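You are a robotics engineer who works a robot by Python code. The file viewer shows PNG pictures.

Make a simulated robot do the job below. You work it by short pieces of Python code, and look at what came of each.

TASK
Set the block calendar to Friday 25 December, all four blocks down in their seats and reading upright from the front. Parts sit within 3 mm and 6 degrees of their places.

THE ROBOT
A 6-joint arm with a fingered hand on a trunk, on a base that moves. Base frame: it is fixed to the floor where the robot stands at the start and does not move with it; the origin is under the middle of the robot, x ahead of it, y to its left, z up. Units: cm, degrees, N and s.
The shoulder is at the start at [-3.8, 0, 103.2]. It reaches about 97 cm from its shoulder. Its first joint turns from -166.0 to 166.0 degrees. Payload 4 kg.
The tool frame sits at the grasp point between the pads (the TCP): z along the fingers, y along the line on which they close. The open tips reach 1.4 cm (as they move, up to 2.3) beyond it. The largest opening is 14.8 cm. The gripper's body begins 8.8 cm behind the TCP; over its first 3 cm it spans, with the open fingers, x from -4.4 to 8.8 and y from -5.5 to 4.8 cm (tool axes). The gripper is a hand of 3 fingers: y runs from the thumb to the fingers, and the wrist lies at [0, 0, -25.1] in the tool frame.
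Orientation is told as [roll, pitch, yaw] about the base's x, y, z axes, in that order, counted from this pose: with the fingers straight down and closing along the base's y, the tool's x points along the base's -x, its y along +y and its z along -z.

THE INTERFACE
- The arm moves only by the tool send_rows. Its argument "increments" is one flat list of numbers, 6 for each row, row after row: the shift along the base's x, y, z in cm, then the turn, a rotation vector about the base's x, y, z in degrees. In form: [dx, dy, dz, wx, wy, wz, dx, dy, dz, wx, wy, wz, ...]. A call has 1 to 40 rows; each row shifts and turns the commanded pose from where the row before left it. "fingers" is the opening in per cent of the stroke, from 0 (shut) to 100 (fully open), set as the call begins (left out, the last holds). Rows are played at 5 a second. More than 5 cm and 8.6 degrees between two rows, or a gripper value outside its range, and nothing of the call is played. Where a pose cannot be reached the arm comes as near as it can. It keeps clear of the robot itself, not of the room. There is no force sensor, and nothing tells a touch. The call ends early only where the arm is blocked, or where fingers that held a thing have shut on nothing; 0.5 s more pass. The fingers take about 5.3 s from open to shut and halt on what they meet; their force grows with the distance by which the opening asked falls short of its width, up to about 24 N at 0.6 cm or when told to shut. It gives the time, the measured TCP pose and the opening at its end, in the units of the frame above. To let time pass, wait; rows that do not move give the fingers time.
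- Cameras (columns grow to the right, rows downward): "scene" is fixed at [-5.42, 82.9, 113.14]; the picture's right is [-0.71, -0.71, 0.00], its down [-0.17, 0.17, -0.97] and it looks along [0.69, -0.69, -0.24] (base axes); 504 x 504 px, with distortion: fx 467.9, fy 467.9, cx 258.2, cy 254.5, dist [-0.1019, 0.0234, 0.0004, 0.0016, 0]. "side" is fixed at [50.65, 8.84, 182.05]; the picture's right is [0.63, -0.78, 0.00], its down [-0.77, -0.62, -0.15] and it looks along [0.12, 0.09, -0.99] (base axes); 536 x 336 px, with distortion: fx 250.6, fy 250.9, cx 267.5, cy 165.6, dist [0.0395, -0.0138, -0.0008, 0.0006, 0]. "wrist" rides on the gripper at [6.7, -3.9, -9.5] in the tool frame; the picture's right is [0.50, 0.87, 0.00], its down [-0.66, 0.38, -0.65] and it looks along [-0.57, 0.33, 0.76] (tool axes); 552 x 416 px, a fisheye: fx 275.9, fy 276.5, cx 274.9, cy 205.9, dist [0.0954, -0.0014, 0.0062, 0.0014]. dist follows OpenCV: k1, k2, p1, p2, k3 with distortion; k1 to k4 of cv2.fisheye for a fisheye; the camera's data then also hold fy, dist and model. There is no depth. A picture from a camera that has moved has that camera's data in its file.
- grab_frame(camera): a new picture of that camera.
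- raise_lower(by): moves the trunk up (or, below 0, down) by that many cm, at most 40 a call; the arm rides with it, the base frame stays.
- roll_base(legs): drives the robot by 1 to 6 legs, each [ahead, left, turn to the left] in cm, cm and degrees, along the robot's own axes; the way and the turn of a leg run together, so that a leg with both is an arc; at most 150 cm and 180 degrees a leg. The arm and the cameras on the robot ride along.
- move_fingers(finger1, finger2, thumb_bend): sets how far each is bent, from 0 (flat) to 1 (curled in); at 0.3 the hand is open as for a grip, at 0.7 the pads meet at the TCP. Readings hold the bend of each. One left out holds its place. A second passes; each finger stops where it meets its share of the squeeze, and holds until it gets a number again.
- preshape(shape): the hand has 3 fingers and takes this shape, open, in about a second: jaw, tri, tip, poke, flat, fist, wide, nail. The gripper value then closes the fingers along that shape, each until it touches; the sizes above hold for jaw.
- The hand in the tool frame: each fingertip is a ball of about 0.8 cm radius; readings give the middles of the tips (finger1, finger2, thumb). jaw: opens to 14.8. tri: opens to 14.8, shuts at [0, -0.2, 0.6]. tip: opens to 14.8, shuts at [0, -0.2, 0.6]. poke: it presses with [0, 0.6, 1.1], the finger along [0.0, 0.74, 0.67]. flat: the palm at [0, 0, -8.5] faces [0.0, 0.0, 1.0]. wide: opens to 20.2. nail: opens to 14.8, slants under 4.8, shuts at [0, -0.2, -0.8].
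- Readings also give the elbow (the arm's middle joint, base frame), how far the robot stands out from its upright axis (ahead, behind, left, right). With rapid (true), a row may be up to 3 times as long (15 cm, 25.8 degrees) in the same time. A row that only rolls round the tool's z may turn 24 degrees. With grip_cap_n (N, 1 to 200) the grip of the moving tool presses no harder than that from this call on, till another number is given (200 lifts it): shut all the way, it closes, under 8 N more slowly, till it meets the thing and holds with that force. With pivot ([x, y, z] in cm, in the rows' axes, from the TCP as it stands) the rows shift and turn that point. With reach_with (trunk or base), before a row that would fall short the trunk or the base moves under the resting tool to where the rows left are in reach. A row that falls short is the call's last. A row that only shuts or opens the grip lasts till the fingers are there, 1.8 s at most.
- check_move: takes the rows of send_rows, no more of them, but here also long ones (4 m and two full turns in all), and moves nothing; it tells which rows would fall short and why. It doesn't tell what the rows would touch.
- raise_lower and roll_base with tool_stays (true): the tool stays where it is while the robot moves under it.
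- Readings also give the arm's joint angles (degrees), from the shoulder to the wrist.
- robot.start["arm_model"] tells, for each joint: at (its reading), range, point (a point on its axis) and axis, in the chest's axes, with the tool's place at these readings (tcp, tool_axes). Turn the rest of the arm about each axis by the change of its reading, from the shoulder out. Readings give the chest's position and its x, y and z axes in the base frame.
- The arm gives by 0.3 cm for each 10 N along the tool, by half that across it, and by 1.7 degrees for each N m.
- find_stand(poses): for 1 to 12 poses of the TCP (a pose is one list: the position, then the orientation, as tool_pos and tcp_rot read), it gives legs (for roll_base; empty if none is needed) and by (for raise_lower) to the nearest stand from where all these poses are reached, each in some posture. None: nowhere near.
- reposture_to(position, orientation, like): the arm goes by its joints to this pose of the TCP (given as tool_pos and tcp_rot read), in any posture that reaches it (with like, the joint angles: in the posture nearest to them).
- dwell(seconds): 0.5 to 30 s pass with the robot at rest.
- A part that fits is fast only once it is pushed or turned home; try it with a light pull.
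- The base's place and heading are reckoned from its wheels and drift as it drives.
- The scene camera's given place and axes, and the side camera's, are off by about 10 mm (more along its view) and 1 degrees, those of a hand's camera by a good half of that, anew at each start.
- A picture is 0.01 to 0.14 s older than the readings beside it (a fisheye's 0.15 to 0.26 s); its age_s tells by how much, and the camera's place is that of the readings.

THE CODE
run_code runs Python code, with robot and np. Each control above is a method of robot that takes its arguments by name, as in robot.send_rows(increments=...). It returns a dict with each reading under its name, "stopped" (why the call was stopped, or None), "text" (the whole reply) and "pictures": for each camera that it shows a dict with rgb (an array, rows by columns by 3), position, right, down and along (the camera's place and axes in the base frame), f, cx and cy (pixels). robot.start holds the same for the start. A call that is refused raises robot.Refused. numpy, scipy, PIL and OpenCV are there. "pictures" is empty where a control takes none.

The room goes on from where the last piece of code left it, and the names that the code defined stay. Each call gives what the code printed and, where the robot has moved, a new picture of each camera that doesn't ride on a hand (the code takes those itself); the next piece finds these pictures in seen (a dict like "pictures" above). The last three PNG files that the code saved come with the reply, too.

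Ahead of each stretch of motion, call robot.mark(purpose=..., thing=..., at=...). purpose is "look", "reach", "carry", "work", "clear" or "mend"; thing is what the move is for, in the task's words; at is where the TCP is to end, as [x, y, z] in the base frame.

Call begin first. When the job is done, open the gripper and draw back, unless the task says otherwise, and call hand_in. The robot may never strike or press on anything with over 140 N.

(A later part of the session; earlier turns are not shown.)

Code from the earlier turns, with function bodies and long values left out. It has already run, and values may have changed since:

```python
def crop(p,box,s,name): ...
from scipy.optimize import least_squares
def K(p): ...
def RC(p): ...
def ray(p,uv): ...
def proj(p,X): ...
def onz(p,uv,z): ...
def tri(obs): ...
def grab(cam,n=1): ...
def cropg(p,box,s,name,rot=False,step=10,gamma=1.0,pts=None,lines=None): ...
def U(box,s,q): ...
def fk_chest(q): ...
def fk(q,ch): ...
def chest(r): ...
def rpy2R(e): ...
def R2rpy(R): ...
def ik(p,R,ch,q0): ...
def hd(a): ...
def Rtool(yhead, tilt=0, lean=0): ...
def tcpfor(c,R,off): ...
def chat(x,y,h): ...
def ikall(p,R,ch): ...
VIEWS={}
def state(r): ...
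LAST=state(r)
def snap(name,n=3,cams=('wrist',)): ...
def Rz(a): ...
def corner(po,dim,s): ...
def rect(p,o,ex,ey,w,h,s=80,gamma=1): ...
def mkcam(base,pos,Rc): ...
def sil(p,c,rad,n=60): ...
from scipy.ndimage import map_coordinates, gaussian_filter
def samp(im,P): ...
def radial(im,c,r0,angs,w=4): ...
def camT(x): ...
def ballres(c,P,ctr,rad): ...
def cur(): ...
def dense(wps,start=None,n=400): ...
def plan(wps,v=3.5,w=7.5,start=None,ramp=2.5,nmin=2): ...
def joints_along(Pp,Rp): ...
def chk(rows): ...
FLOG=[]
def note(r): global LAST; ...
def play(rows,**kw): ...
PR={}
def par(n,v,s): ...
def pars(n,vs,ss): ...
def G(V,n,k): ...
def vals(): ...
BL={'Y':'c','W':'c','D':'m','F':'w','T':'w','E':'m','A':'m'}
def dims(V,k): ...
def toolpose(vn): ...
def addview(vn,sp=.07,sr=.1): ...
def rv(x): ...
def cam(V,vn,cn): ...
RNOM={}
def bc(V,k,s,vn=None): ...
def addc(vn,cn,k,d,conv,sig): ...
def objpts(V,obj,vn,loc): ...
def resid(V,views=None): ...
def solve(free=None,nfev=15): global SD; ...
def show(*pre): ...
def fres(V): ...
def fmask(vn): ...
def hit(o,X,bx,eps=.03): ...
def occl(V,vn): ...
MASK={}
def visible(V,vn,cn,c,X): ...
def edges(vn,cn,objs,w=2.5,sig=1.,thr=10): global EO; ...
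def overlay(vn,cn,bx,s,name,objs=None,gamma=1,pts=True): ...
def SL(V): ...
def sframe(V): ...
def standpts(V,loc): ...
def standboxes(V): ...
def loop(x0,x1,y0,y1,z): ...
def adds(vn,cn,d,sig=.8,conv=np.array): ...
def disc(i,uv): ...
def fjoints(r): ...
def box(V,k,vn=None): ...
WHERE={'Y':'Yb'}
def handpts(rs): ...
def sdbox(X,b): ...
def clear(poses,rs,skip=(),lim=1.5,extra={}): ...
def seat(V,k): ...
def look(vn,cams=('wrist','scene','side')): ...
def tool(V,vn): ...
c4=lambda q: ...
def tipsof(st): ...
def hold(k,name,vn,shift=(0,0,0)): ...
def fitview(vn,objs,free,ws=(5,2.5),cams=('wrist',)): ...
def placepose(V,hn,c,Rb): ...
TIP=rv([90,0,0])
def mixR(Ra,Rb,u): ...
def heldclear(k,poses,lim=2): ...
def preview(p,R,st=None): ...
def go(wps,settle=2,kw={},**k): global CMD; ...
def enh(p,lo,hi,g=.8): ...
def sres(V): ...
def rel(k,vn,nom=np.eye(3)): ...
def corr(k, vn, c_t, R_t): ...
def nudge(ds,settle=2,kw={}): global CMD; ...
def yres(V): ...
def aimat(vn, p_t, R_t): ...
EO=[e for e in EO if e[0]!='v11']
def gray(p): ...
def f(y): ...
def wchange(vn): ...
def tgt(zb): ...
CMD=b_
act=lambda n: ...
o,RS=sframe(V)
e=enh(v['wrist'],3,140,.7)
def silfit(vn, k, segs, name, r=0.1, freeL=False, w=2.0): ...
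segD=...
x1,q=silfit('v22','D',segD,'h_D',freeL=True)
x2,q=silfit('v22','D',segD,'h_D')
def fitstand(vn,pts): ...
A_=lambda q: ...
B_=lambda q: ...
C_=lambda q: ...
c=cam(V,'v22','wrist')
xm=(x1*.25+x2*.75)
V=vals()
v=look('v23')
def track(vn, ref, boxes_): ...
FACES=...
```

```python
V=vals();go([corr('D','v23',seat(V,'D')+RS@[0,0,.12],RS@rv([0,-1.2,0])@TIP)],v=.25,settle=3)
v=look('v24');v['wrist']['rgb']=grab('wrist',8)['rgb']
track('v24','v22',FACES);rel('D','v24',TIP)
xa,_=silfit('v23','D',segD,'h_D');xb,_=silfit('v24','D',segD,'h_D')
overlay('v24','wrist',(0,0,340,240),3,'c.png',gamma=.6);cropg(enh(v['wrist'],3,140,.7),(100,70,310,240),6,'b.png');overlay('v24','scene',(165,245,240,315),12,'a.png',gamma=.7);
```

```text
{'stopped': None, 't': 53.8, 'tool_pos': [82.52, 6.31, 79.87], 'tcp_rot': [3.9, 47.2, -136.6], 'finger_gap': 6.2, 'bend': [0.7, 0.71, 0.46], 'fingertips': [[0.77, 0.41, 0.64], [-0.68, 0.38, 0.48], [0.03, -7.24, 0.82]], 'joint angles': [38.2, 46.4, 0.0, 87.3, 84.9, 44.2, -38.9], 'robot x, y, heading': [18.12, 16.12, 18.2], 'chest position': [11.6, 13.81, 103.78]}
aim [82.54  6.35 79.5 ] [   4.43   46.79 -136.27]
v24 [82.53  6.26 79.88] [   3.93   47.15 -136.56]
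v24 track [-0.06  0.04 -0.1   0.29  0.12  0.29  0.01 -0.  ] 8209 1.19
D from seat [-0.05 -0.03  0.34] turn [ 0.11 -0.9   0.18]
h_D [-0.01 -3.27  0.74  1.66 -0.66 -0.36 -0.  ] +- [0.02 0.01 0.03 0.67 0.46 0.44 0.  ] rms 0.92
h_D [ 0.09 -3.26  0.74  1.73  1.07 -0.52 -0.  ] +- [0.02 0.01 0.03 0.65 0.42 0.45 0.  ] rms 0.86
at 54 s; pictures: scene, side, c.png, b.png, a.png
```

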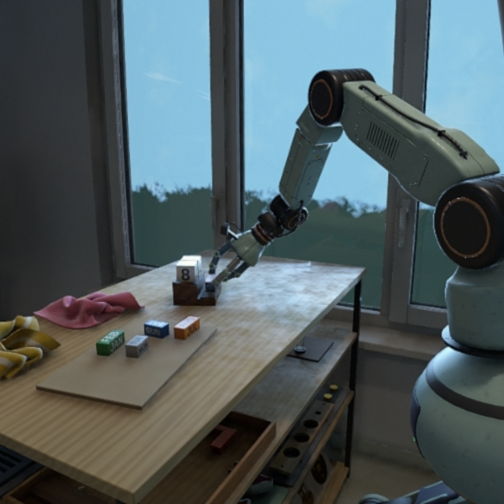

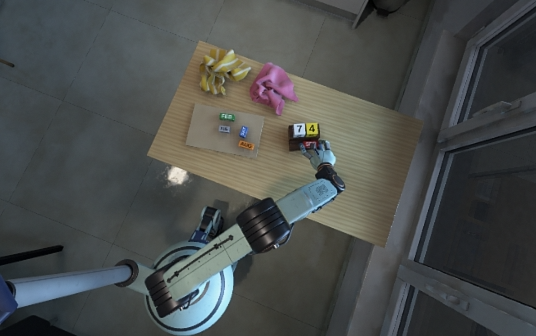

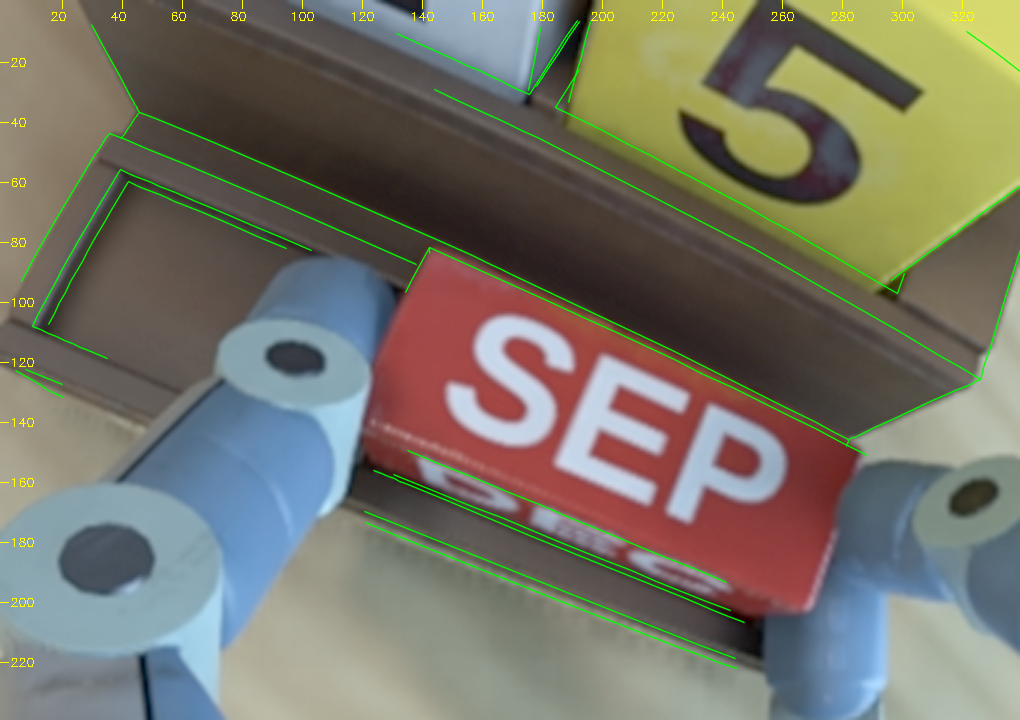

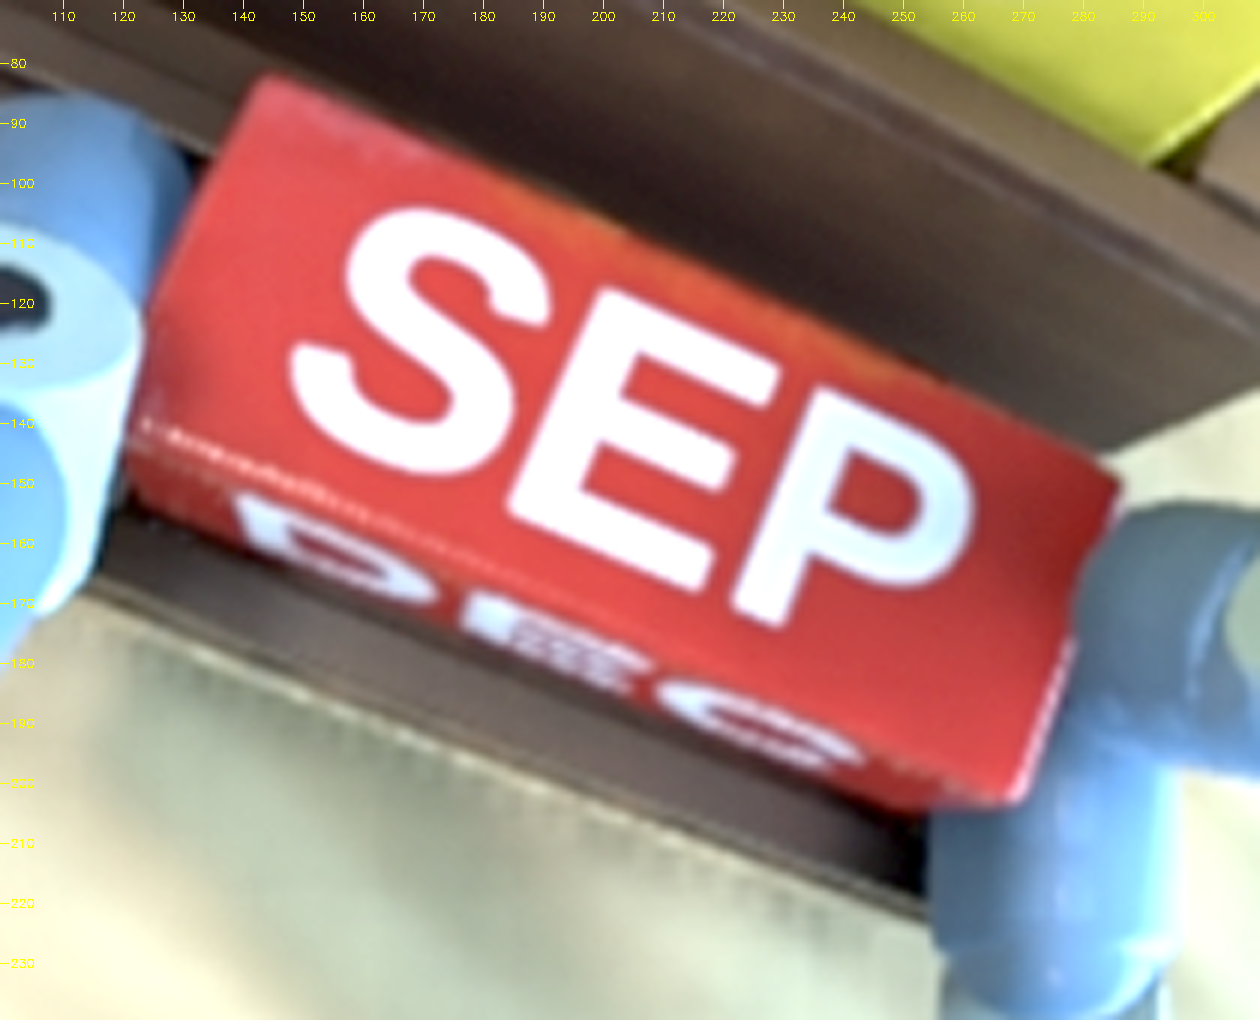

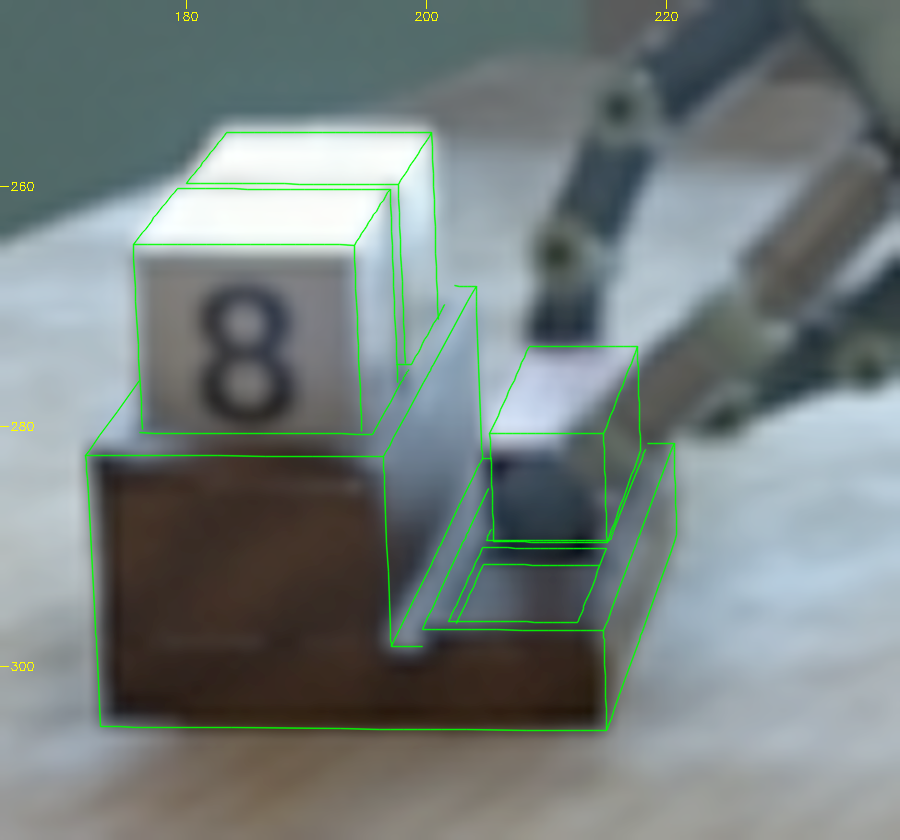

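```python
C24=CMD;CMD=(np.array([82.54,6.39,79.88]),rpy2R([2.5,47.04,-137.75]))
t_=corr('D','v23',seat(V,'D')+RS@[0,0,.24],RS@rv([0,-3.2,0])@TIP);CMD=C24
go([t_],v=.25,settle=3)
v=look('v25');v['wrist']['rgb']=grab('wrist',8)['rgb']
track('v25','v22',FACES);rel('D','v25',TIP)
xb,_=silfit('v25','D',segD,'h_D')
overlay('v25','wrist',(0,0,340,240),3,'c.png',gamma=.6);cropg(enh(v['wrist'],3,140,.7),(100,70,310,240),6,'b.png');overlay('v25','scene',(165,245,240,315),12,'a.png',gamma=.7);
```

```text
{'stopped': None, 't': 55.1, 'tool_pos': [82.43, 6.21, 79.87], 'tcp_rot': [6.9, 47.0, -134.5], 'finger_gap': 6.22, 'bend': [0.7, 0.7, 0.46], 'fingertips': [[0.67, 0.47, 0.5], [-0.73, 0.43, 0.65], [0.03, -7.24, 0.82]], 'joint angles': [37.9, 45.5, 0.0, 89.0, 87.4, 42.7, -42.6], 'robot x, y, heading': [18.12, 16.12, 18.2], 'chest position': [11.62, 13.81, 103.78]}
aim [82.52  6.37 79.73] [   7.35   46.7  -134.15]
v25 [82.41  6.17 79.99] [   6.84   46.99 -134.54]
v25 track [ 0.    0.1  -0.09  0.13  0.1   0.23 -0.01 -0.  ] 7881 1.44
D from seat [-0.04 -0.08  0.34] turn [-0.06 -3.02  0.  ]
h_D [ 0.12 -3.28  0.72  3.12  1.18  1.44 -0.  ] +- [0.02 0.02 0.04 0.74 0.46 0.5  0.  ] rms 0.85
at 55 s; pictures: scene, side, c.png, b.png, a.png
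```

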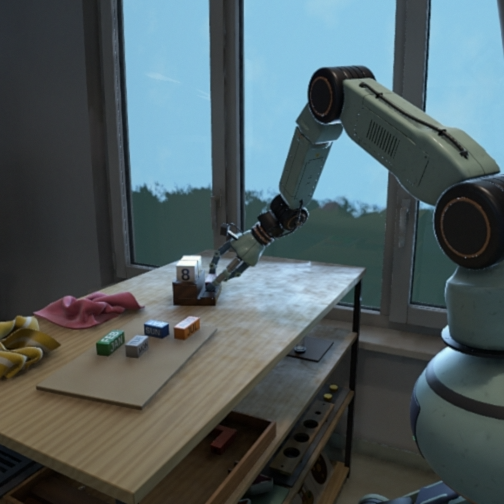

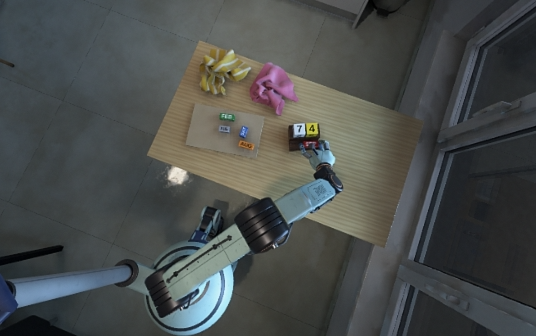

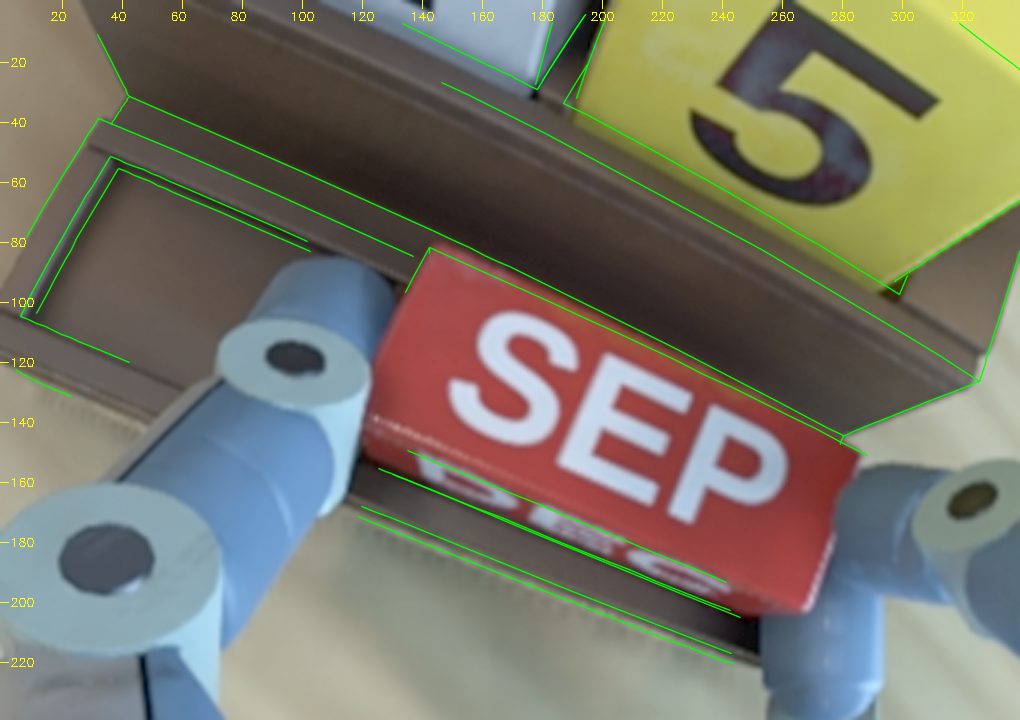

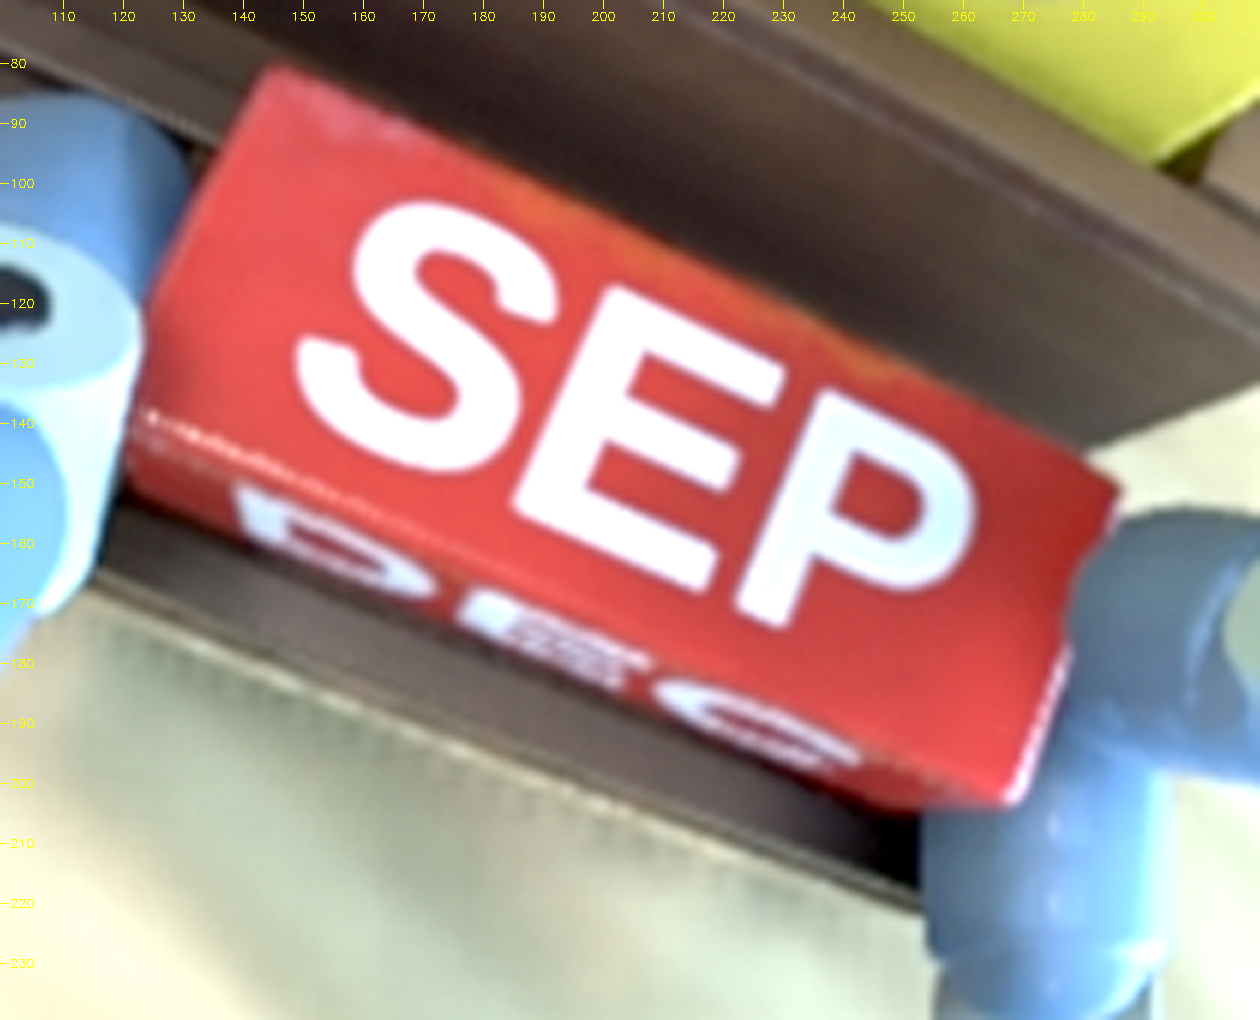

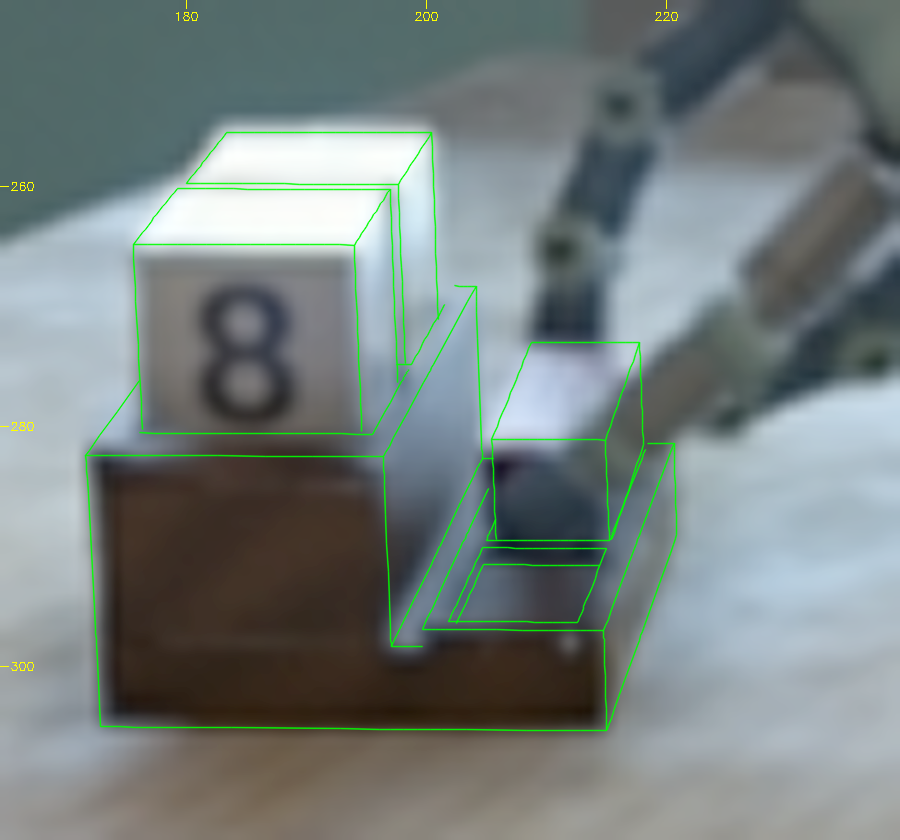

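```python
V=vals();RNOM['p_D']=RS@TIP;pars('p_D',np.r_[seat(V,'D'),0,0,0],[.2,.2,.2,3,3,2]);WHERE['D']='p_D'
robot.mark(purpose='clear',thing='month bar with DEC',at=list(CMD[0]+RS@[.4,-2,4]))
note(robot.move_fingers(thumb_bend=.29))
nudge([(.25,-.05,.15),(.15,-.25,.55),(0,-.35,.6)],settle=3)
v=look('v26');v['wrist']['rgb']=grab('wrist',8)['rgb']
track('v26','v22',FACES)
overlay('v26','wrist',(0,0,340,240),3,'c.png',gamma=.6);cropg(enh(v['wrist'],3,140,.7),(80,50,300,220),6,'b.png');overlay('v26','scene',(165,245,240,315),12,'a.png',gamma=.7);
```

```text
{'stopped': None, 't': 56.0, 'tool_pos': [82.57, 6.25, 79.9], 'tcp_rot': [7.4, 46.9, -134.2], 'finger_gap': 6.51, 'bend': [0.7, 0.71, 0.33], 'fingertips': [[0.68, 0.26, 0.65], [-0.58, 0.29, 0.52], [-0.01, -7.65, 0.85]], 'joint angles': [37.9, 45.6, 0.0, 88.9, 87.6, 42.5, -43.0], 'robot x, y, heading': [18.12, 16.11, 18.2], 'chest position': [11.63, 13.8, 103.78]}
{'stopped': None, 't': 57.7, 'tool_pos': [82.26, 5.49, 81.01], 'tcp_rot': [7.4, 46.9, -134.2], 'finger_gap': 7.34, 'bend': [0.71, 0.71, 0.31], 'fingertips': [[0.64, 0.1, 0.45], [-0.57, 0.1, 0.44], [-0.07, -8.74, 0.44]], 'joint angles': [38.8, 44.4, 0.0, 89.1, 85.9, 43.2, -41.6], 'robot x, y, heading': [18.12, 16.12, 18.2], 'chest position': [11.65, 13.81, 103.78]}
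aim [82.31  5.64 81.03] [   7.35   46.7  -134.15]
v26 [82.35  5.44 81.09] [   7.38   46.93 -134.18]
v26 track [-0.04  0.07 -0.06  0.15  0.08  0.15 -0.03  0.  ] 8025 0.97
at 58 s; pictures: scene, side, c.png, b.png, a.png
```

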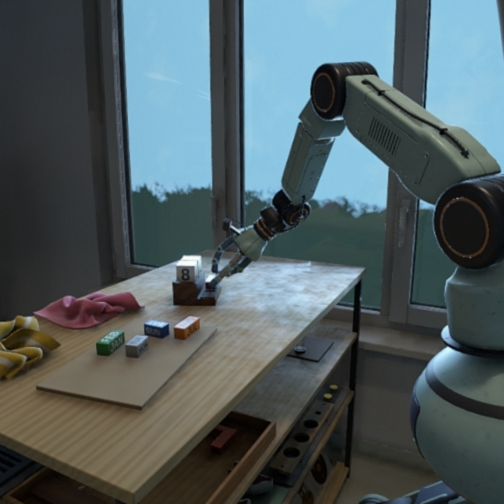

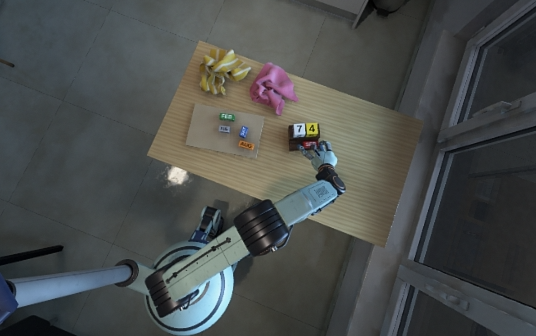

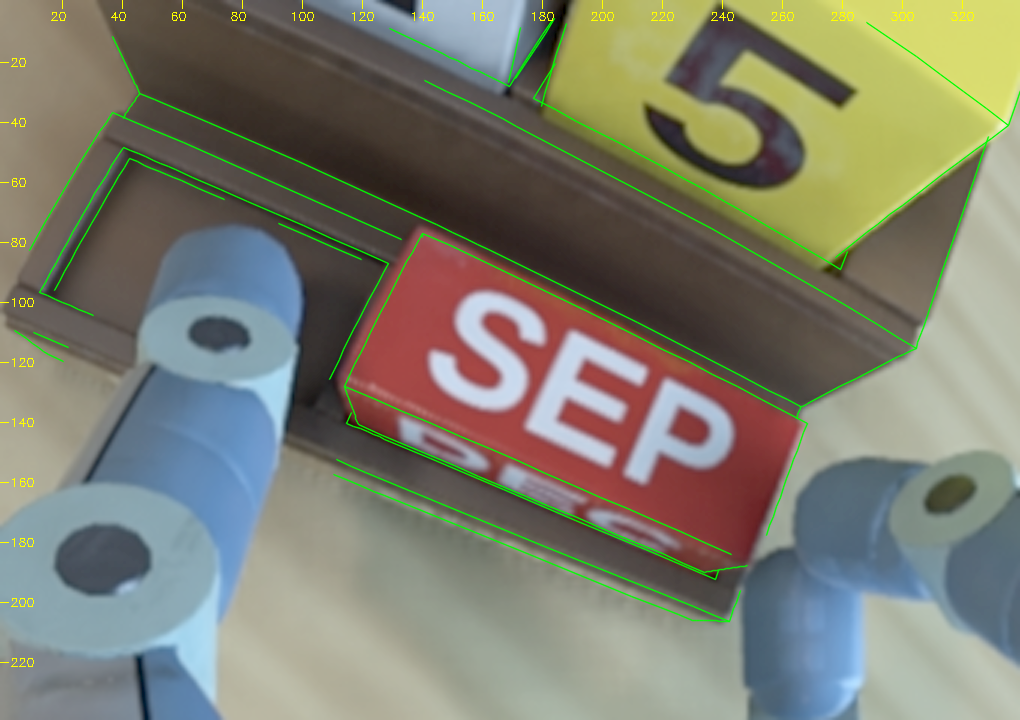

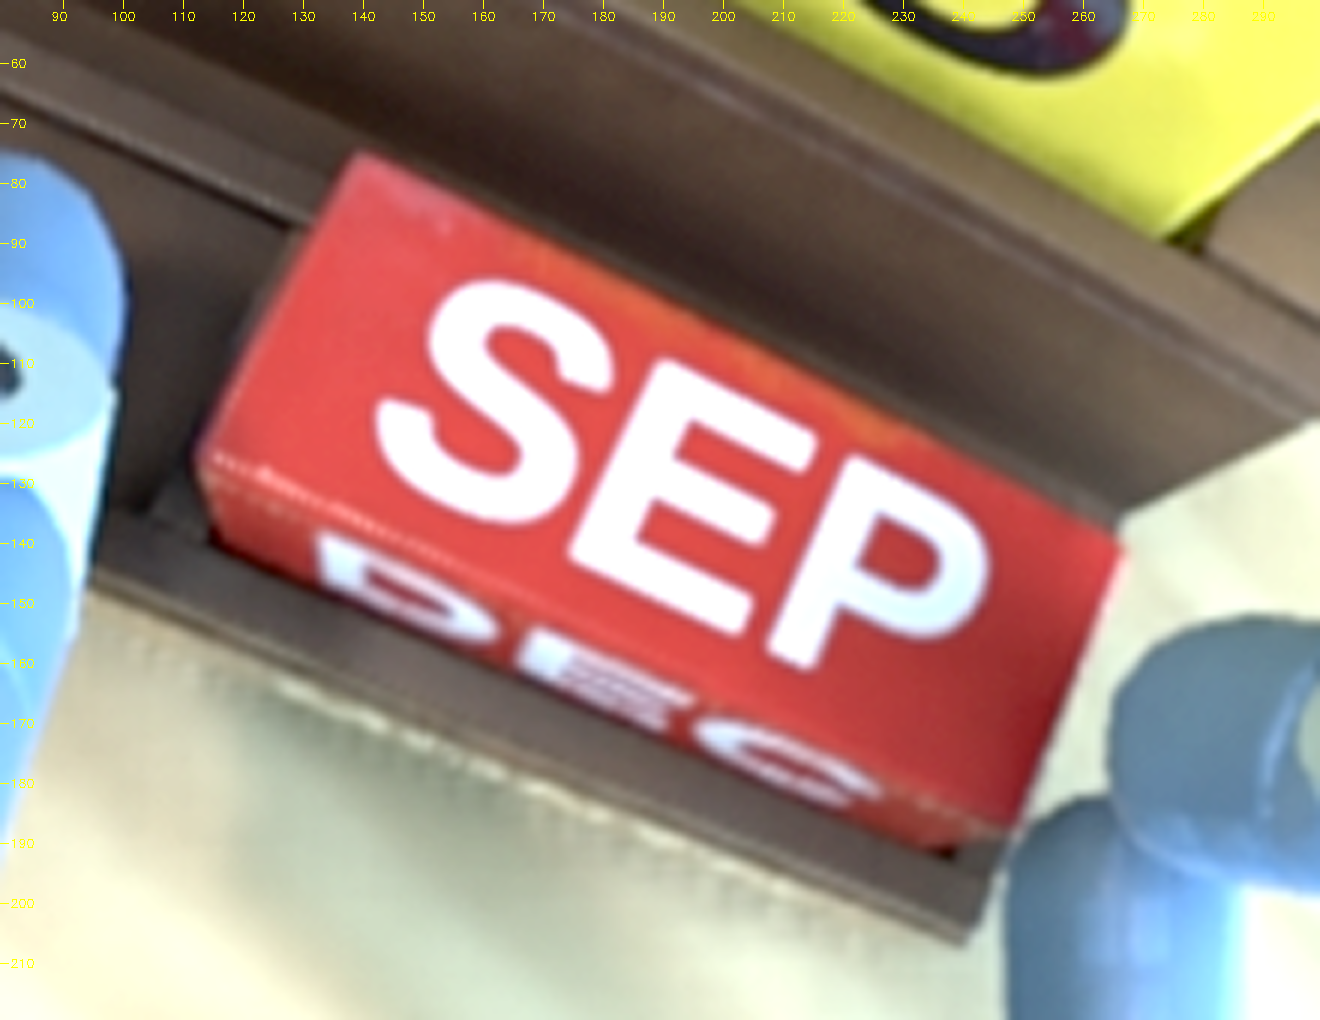

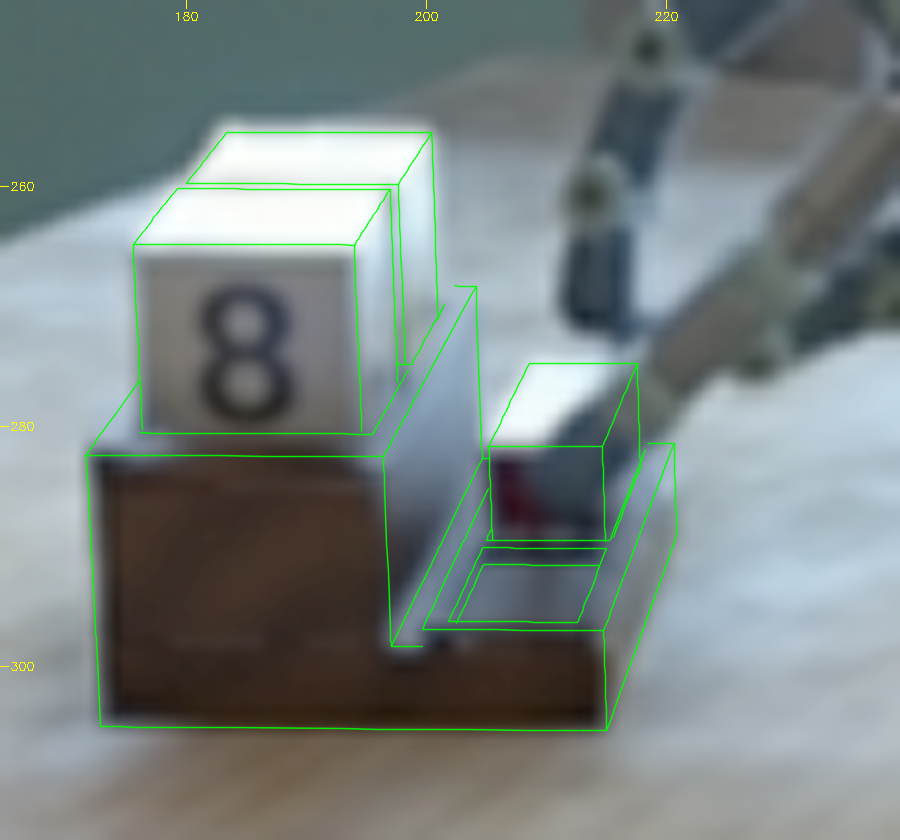

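```python
fitview('v26',['D'],['p_D'],(3,2));rel('D','v26',TIP)
V=vals();cF,RbF,dF=box(V,'F');cA,RbA,dA=box(V,'A')
print('AUG corners in FRI frame',[(bc(V,'A',(a,b,1))-cF)@RbF for a in(-1,1) for b in(-1,1)])
for tau,dy,rt in[(20,0,5.7),(20,.2,5.7),(20,.35,5.7),(24,.35,5.7),(24,.35,5.9)]:
    R=Rtool(V['F2'],-tau);gp=cF+RbF@[0,dy,.62];g=tcpfor(gp,R,[0,-2.8,.5])
    print(tau,dy,rt,clear([(g,R)],[.7,.7,rt],lim=.8))
    for ph in(15,17):
        Rb=RS@rv([0,-ph,0]);c=o+RS@[-5.55,1.83,1.72]+Rb@[dF[0]/2,0,dF[2]/2];R2=Rb@RbF.T@R;g2=tcpfor(c+Rb@[0,dy,.62],R2,[0,-2.5,.5])
        print('    ',ph,clear([(g2,R2)],[.8,.8,5.3],skip='F',lim=.8),ikall(g2,R2,chest(LAST)))
print(ikall(g,R,chest(LAST)))
for b_,t_ in FLOG: print(b_[2],t_[2],end=' | ')
```

```text
rms 0.457 2787
rms 0.458 2794
D from seat [-0.09 -0.04  0.11] turn [ 2.17  1.51 -0.88]
AUG corners in FRI frame [array([-6.38, -0.15,  1.16]), array([-4.07,  0.01,  1.16]), array([-5.96, -6.22,  1.16]), array([-3.65, -6.06,  1.16])]
20 0 5.7 {'F:f1.2t': (0.08, 0), 'F:f2.2t': (0.08, 0), 'F:th.2': (-0.17, 0), 'A:th.2': (0.18, 0), 'board:f2.2t': (0.6, 0)}
     15 {'Y:f1.1': (0.61, 0), 'W:f1.1': (0.23, 0), 'D:f1.2t': (0.02, 0), 'D:f2.2t': (-0.34, 0), 'stand:f1.2': (0.32, 0), 'stand:th.2t': (0.31, 0)} [array([22.84, 32.93,  0.  , 97.77, 29.72, 16.99, 15.02])]
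     17 {'Y:f1.1': (0.79, 0), 'W:f1.1': (0.24, 0), 'D:f1.2t': (0.21, 0), 'D:f2.2t': (-0.18, 0), 'stand:f1.2': (0.39, 0), 'stand:th.2t': (0.29, 0)} [array([22.13, 32.27,  0.  , 99.29, 28.12, 14.17, 16.34])]
20 0.2 5.7 {'F:f1.2t': (0.08, 0), 'F:f2.2t': (0.08, 0), 'F:th.2': (-0.17, 0), 'A:th.2': (0.2, 0), 'board:f2.2t': (0.6, 0)}
     15 {'Y:f1.1': (0.47, 0), 'W:f1.1': (0.03, 0), 'D:f1.2t': (0.02, 0), 'D:f2.2t': (-0.34, 0), 'stand:f1.2': (0.15, 0), 'stand:th.2t': (0.31, 0)} [array([22.68, 33.07,  0.  , 97.45, 29.19, 17.09, 15.68])]
     17 {'Y:f1.1': (0.65, 0), 'W:f1.1': (0.04, 0), 'D:f1.2t': (0.21, 0), 'D:f2.2t': (-0.18, 0), 'stand:f1.2': (0.21, 0), 'stand:th.2t': (0.29, 0)} [array([21.97, 32.41,  0.  , 98.97, 27.48, 14.27, 17.11])]
20 0.35 5.7 {'F:f1.2t': (0.08, 0), 'F:f2.2t': (0.08, 0), 'F:th.2': (-0.17, 0), 'A:th.2': (0.21, 0), 'board:f2.2t': (0.6, 0)}
     15 {'Y:f1.1': (0.37, 0), 'W:f1.1': (-0.12, 0), 'D:f1.2t': (0.01, 0), 'D:f2.2t': (-0.34, 0), 'stand:f1.2': (0.01, 0), 'stand:th.2t': (0.31, 0)} [array([22.56, 33.18,  0.  , 97.2 , 28.8 , 17.16, 16.17])]
     17 {'Y:f1.1': (0.55, 0), 'W:f1.1': (-0.1, 0), 'D:f1.2t': (0.2, 0), 'D:f2.2t': (-0.18, 0), 'stand:f1.2': (0.07, 0), 'stand:th.2t': (0.29, 0)} [array([21.86, 32.52,  0.  , 98.73, 27.  , 14.35, 17.68])]
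24 0.35 5.7 {'F:f1.2t': (0.08, 0), 'F:f2.2t': (0.08, 0), 'F:th.2': (-0.17, 0), 'A:th.2': (0.2, 0), 'board:f2.2t': (0.56, 0)}
     15 {'Y:f1.1': (0.54, 0), 'W:f1.1': (0.19, 0), 'D:f1.2t': (0.06, 0), 'D:f2.2t': (-0.39, 0), 'stand:f1.2': (0.1, 0), 'stand:th.2t': (0.31, 0)} [array([23.96, 32.89,  0.  , 99.55, 49.15, 15.81, -4.84])]
     17 {'Y:f1.1': (0.68, 0), 'W:f1.1': (0.19, 0), 'D:f1.2t': (0.25, 0), 'D:f2.2t': (-0.21, 0), 'stand:f1.2': (0.17, 0), 'stand:th.2t': (0.29, 0)} [array([ 23.28,  32.25,   0.  , 101.03,  51.7 ,  13.07,  -7.76])]
24 0.35 5.9 {'F:f1.2t': (0.08, 0), 'F:f2.2t': (0.08, 0), 'F:th.2': (0.0, 0), 'A:th.2': (0.03, 0), 'board:f2.2t': (0.56, 0)}
     15 {'Y:f1.1': (0.54, 0), 'W:f1.1': (0.19, 0), 'D:f1.2t': (0.06, 0), 'D:f2.2t': (-0.39, 0), 'stand:f1.2': (0.1, 0), 'stand:th.2t': (0.31, 0)} [array([23.96, 32.89,  0.  , 99.55, 49.15, 15.81, -4.84])]
     17 {'Y:f1.1': (0.68, 0), 'W:f1.1': (0.19, 0), 'D:f1.2t': (0.25, 0), 'D:f2.2t': (-0.21, 0), 'stand:f1.2': (0.17, 0), 'stand:th.2t': (0.29, 0)} [array([ 23.28,  32.25,   0.  , 101.03,  51.7 ,  13.07,  -7.76])]
[array([  7.56,  42.56,   0.  ,  79.78,  31.24,  55.01, -28.02])]
0.4 [-0.06, -6.49, 0.54] | 0.43 [0.06, -6.04, 0.56] | 0.43 [0.06, -6.04, 0.56] | 0.43 [0.06, -6.04, 0.56] | 0.43 [0.06, -6.04, 0.56] | 0.49 [0.0, -4.89, 0.57] | 0.49 [0.0, -4.89, 0.57] | 0.49 [0.0, -4.89, 0.57] | 0.49 [0.0, -4.89, 0.57] | 0.41 [-0.02, -6.75, 0.59] | 0.41 [-0.02, -6.75, 0.59] | 0.41 [-0.02, -6.75, 0.59] | 0.51 [-0.01, -4.66, 0.75] | 0.5 [-0.01, -4.66, 0.75] | 0.5 [-0.02, -4.6, 0.61] | 0.5 [-0.02, -4.6, 0.61] | 0.5 [-0.02, -4.6, 0.61] | 0.46 [-0.08, -6.2, 0.78] | 0.3 [0.02, -8.76, 0.35] | 0.3 [0.02, -8.76, 0.35] | 0.3 [0.02, -8.76, 0.35] | 0.33 [-0.02, -7.94, 0.73] | 0.46 [0.03, -7.24, 0.82] | 0.46 [0.03, -7.24, 0.82] | 0.46 [0.03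, -7.24, 0.82] | 0.46 [0.03, -7.24, 0.82] | 0.46 [0.03, -7.24, 0.82] | 0.46 [0.03, -7.24, 0.82] | 0.33 [-0.01, -7.65, 0.85] | 0.31 [-0.07, -8.74, 0.44] |
at 58 s; pictures: none, as the robot has not moved
```

```python
EO=[e for e in EO if not(e[0]=='v26')]
for i,x_ in enumerate(np.r_[seat(V,'D')+RS@[-.06,0,0],0,0,0]): PR[f'p_D{i}'][0]=x_
RF=Rtool(V['F2'],-20);gpF=cF+RbF@[0,.12,.68];gF=tcpfor(gpF,RF,[0,-3.1,.5]);preF=tcpfor(cF+RbF@[0,.8,3.0],RF,[0,-3.1,.5])
o2=CMD[0]+RS@[0,-1.6,3.2]
wps=[(o2,CMD[1]),(np.r_[((o2+preF)/2)[:2]+[-2.5,-1],85.3],mixR(CMD[1],RF,.5)),(preF+[0,-1.5,1.8],mixR(CMD[1],RF,.98)),(preF,RF)]
rows,Pp,Rp=plan(wps,start=CMD);Q=joints_along(Pp,Rp);print(np.c_[Pp,Q])
Pd,Rd=dense(wps,CMD,120);cl=clear(list(zip(Pd,Rd.as_matrix())),[.7,.7,8.7],lim=2);print(cl)
if min(x_[0] for x_ in cl.values() if x_[1]>3)>.3 and np.abs(np.diff(Q[:,:7],axis=0)).max()<25:
    robot.mark(purpose='reach',thing='weekday bar with FRI',at=list(gF))
    go(wps,settle=0,kw=dict(grip_cap_n=12));note(robot.move_fingers(thumb_bend=.42))
    v=look('v27');overlay('v27','wrist',(0,0,552,416),2,'c.png',gamma=.8);cropg(v['scene'],(165,245,240,315),12,'a.png',gamma=.7)
```

```text
[[ 82.31   5.64  81.03  38.65  44.5    0.    88.83  85.65  43.02 -41.2    0.  ]
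 [ 82.09   5.15  81.97  39.3   43.49   0.    89.11  84.48  43.56 -40.2    0.  ]
 [ 81.24   4.57  84.15  40.43  40.6    0.    90.88  82.67  44.51 -38.73   0.  ]
 [ 78.97   6.83  84.79  39.56  37.8    0.    93.8   77.87  46.01 -38.61   0.  ]
 [ 77.3    9.73  85.03  37.55  36.09   0.    94.62  71.49  47.43 -37.2    0.  ]
 [ 75.85  12.66  85.17  35.02  34.75   0.    94.81  65.33  48.64 -35.66   0.  ]
 [ 74.57  15.62  85.26  32.04  33.71   0.    94.54  59.37  49.7  -34.01   0.  ]
 [ 73.47  18.64  85.3   28.62  33.01   0.    93.73  53.55  50.7  -32.16   0.  ]
 [ 72.64  21.68  85.25  24.85  32.86   0.    92.13  47.78  51.78 -30.08   0.  ]
 [ 71.95  24.66  85.05  20.89  33.2    0.    90.04  42.17  52.95 -28.11   0.  ]
 [ 71.33  27.68  84.74  16.73  33.94   0.    87.57  36.73  54.16 -26.25   0.  ]
 [ 70.77  30.85  84.25  12.32  35.15   0.    84.7   31.46  55.38 -24.46   0.  ]
 [ 70.39  34.11  83.44   7.95  37.     0.    81.5   26.96  56.3  -22.67   0.  ]
 [ 70.37  35.77  82.12   6.    38.89   0.    79.91  25.78  55.73 -21.93   0.  ]
 [ 70.37  36.17  81.41   5.57  39.68   0.    79.63  25.78  55.16 -21.89   0.  ]]
{'D:f1.2t': (0.56, 0), 'D:f2.2t': (0.15, 0), 'D:th.2': (0.69, 0), 'stand:f1.2t': (1.83, 0), 'stand:f2.2t': (1.3, 0), 'stand:th.2t': (1.07, 0), 'W:f1.2': (1.69, 51), 'F:f2.2t': (1.11, 119), 'A:th.2t': (1.1, 119), 'F:f1.2t': (1.46, 119)}
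{'stopped': None, 't': 61.0, 'tool_pos': [70.33, 36.15, 81.47], 'tcp_rot': [-0.1, 20.2, -71.2], 'finger_gap': 7.65, 'bend': [0.71, 0.71, 0.3], 'fingertips': [[0.64, 0.1, 0.45], [-0.57, 0.1, 0.44], [-0.03, -9.09, 0.28]], 'joint angles': [5.6, 39.6, 0.0, 79.6, 25.9, 55.4, -21.9], 'robot x, y, heading': [18.12, 16.12, 18.2], 'chest position': [11.65, 13.81, 103.78]}
aim [70.37 36.17 81.41] [  0.   20.  -71.2]
{'stopped': None, 't': 62.2, 'tool_pos': [70.33, 36.15, 81.49], 'tcp_rot': [0.0, 20.2, -71.2], 'finger_gap': 5.91, 'bend': [0.71, 0.71, 0.37], 'fingertips': [[0.64, 0.1, 0.45], [-0.57, 0.1, 0.44], [0.01, -7.28, 0.78]], 'joint angles': [5.6, 39.5, 0.0, 79.7, 26.0, 55.4, -22.0], 'robot x, y, heading': [18.12, 16.12, 18.2], 'chest position': [11.65, 13.81, 103.78]}
v27 [70.43 36.16 81.56] [ -0.03  20.22 -71.23]
at 62 s; pictures: scene, side, c.png, a.png
```

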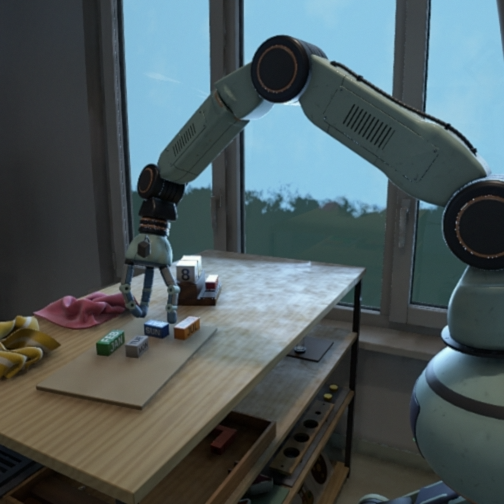

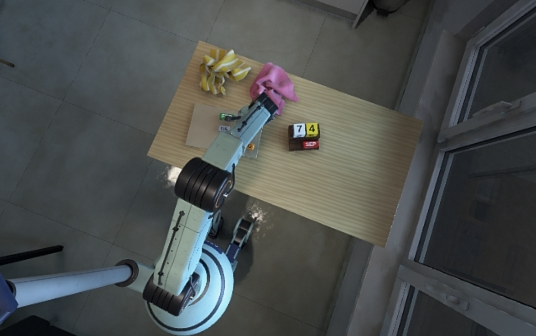

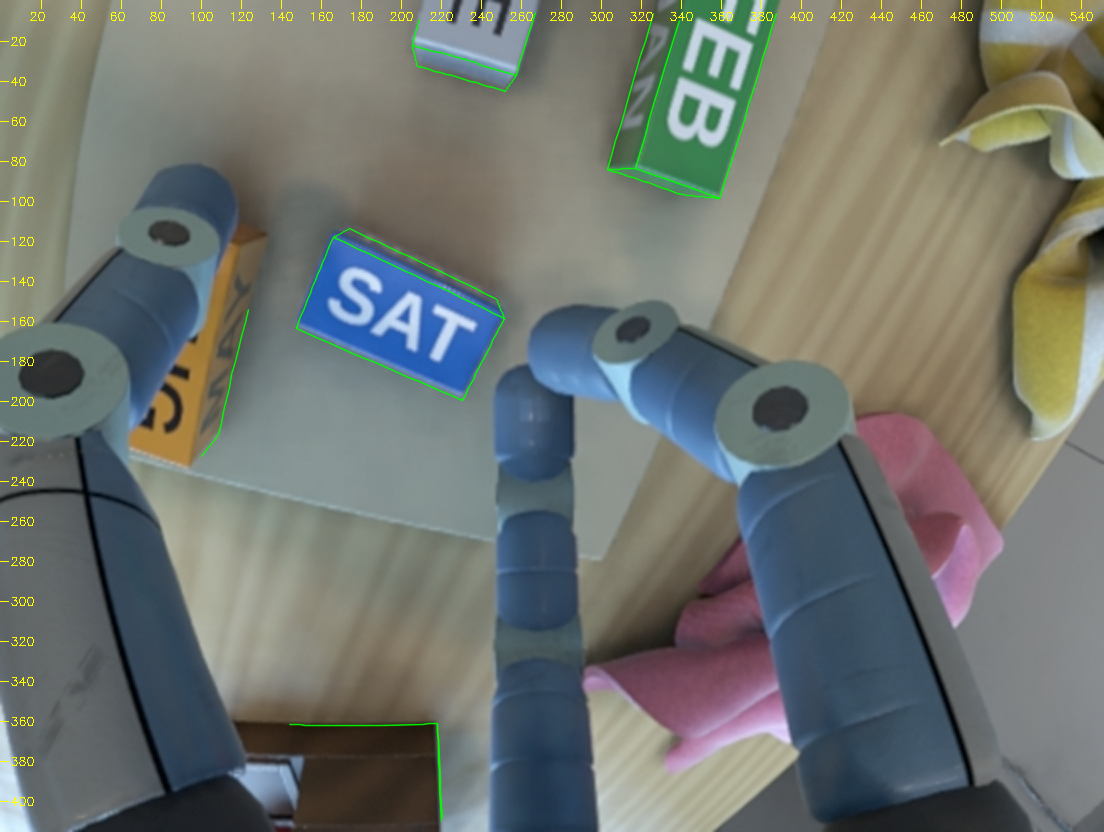

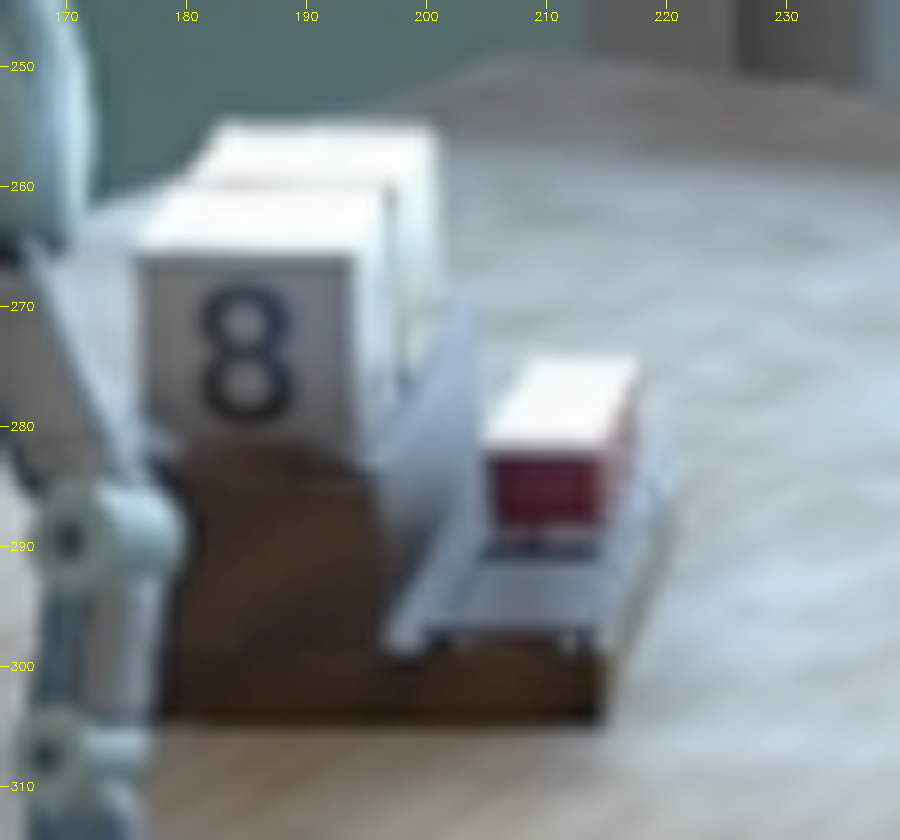

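```python
note(robot.dwell(seconds=1))
v=look('v27');fitview('v27',['F','T','E','A'],['n_v27'],(3,2));show('n_v27')
overlay('v27','wrist',(0,60,330,260),4,'c.png',gamma=.8)
V=vals();p,R=tool(V,'v27');print((p+np.array(LAST['fingertips'])@R.T-cF)@RbF)
```

```text
{'stopped': None, 't': 63.2, 'tool_pos': [70.33, 36.15, 81.49], 'tcp_rot': [0.0, 20.2, -71.2], 'finger_gap': 4.62, 'bend': [0.71, 0.71, 0.43], 'fingertips': [[0.64, 0.1, 0.45], [-0.57, 0.1, 0.44], [0.01, -5.94, 0.48]], 'joint angles': [5.6, 39.5, 0.0, 79.7, 26.0, 55.4, -22.0], 'robot x, y, heading': [18.12, 16.12, 18.2], 'chest position': [11.65, 13.81, 103.78]}
v27 [70.43 36.16 81.56] [ -0.03  20.22 -71.23]
rms 0.457 2862
rms 0.457 2868
n_v27 [ 0.05 -0.08  0.03 -0.03 -0.01  0.08] +- [0.01 0.01 0.02 0.09 0.1  0.07]
[[ 3.27  1.27  3.44]
 [ 3.27  0.13  3.03]
 [-2.77  0.68  3.2 ]]
at 63 s; pictures: scene, side, c.png
```

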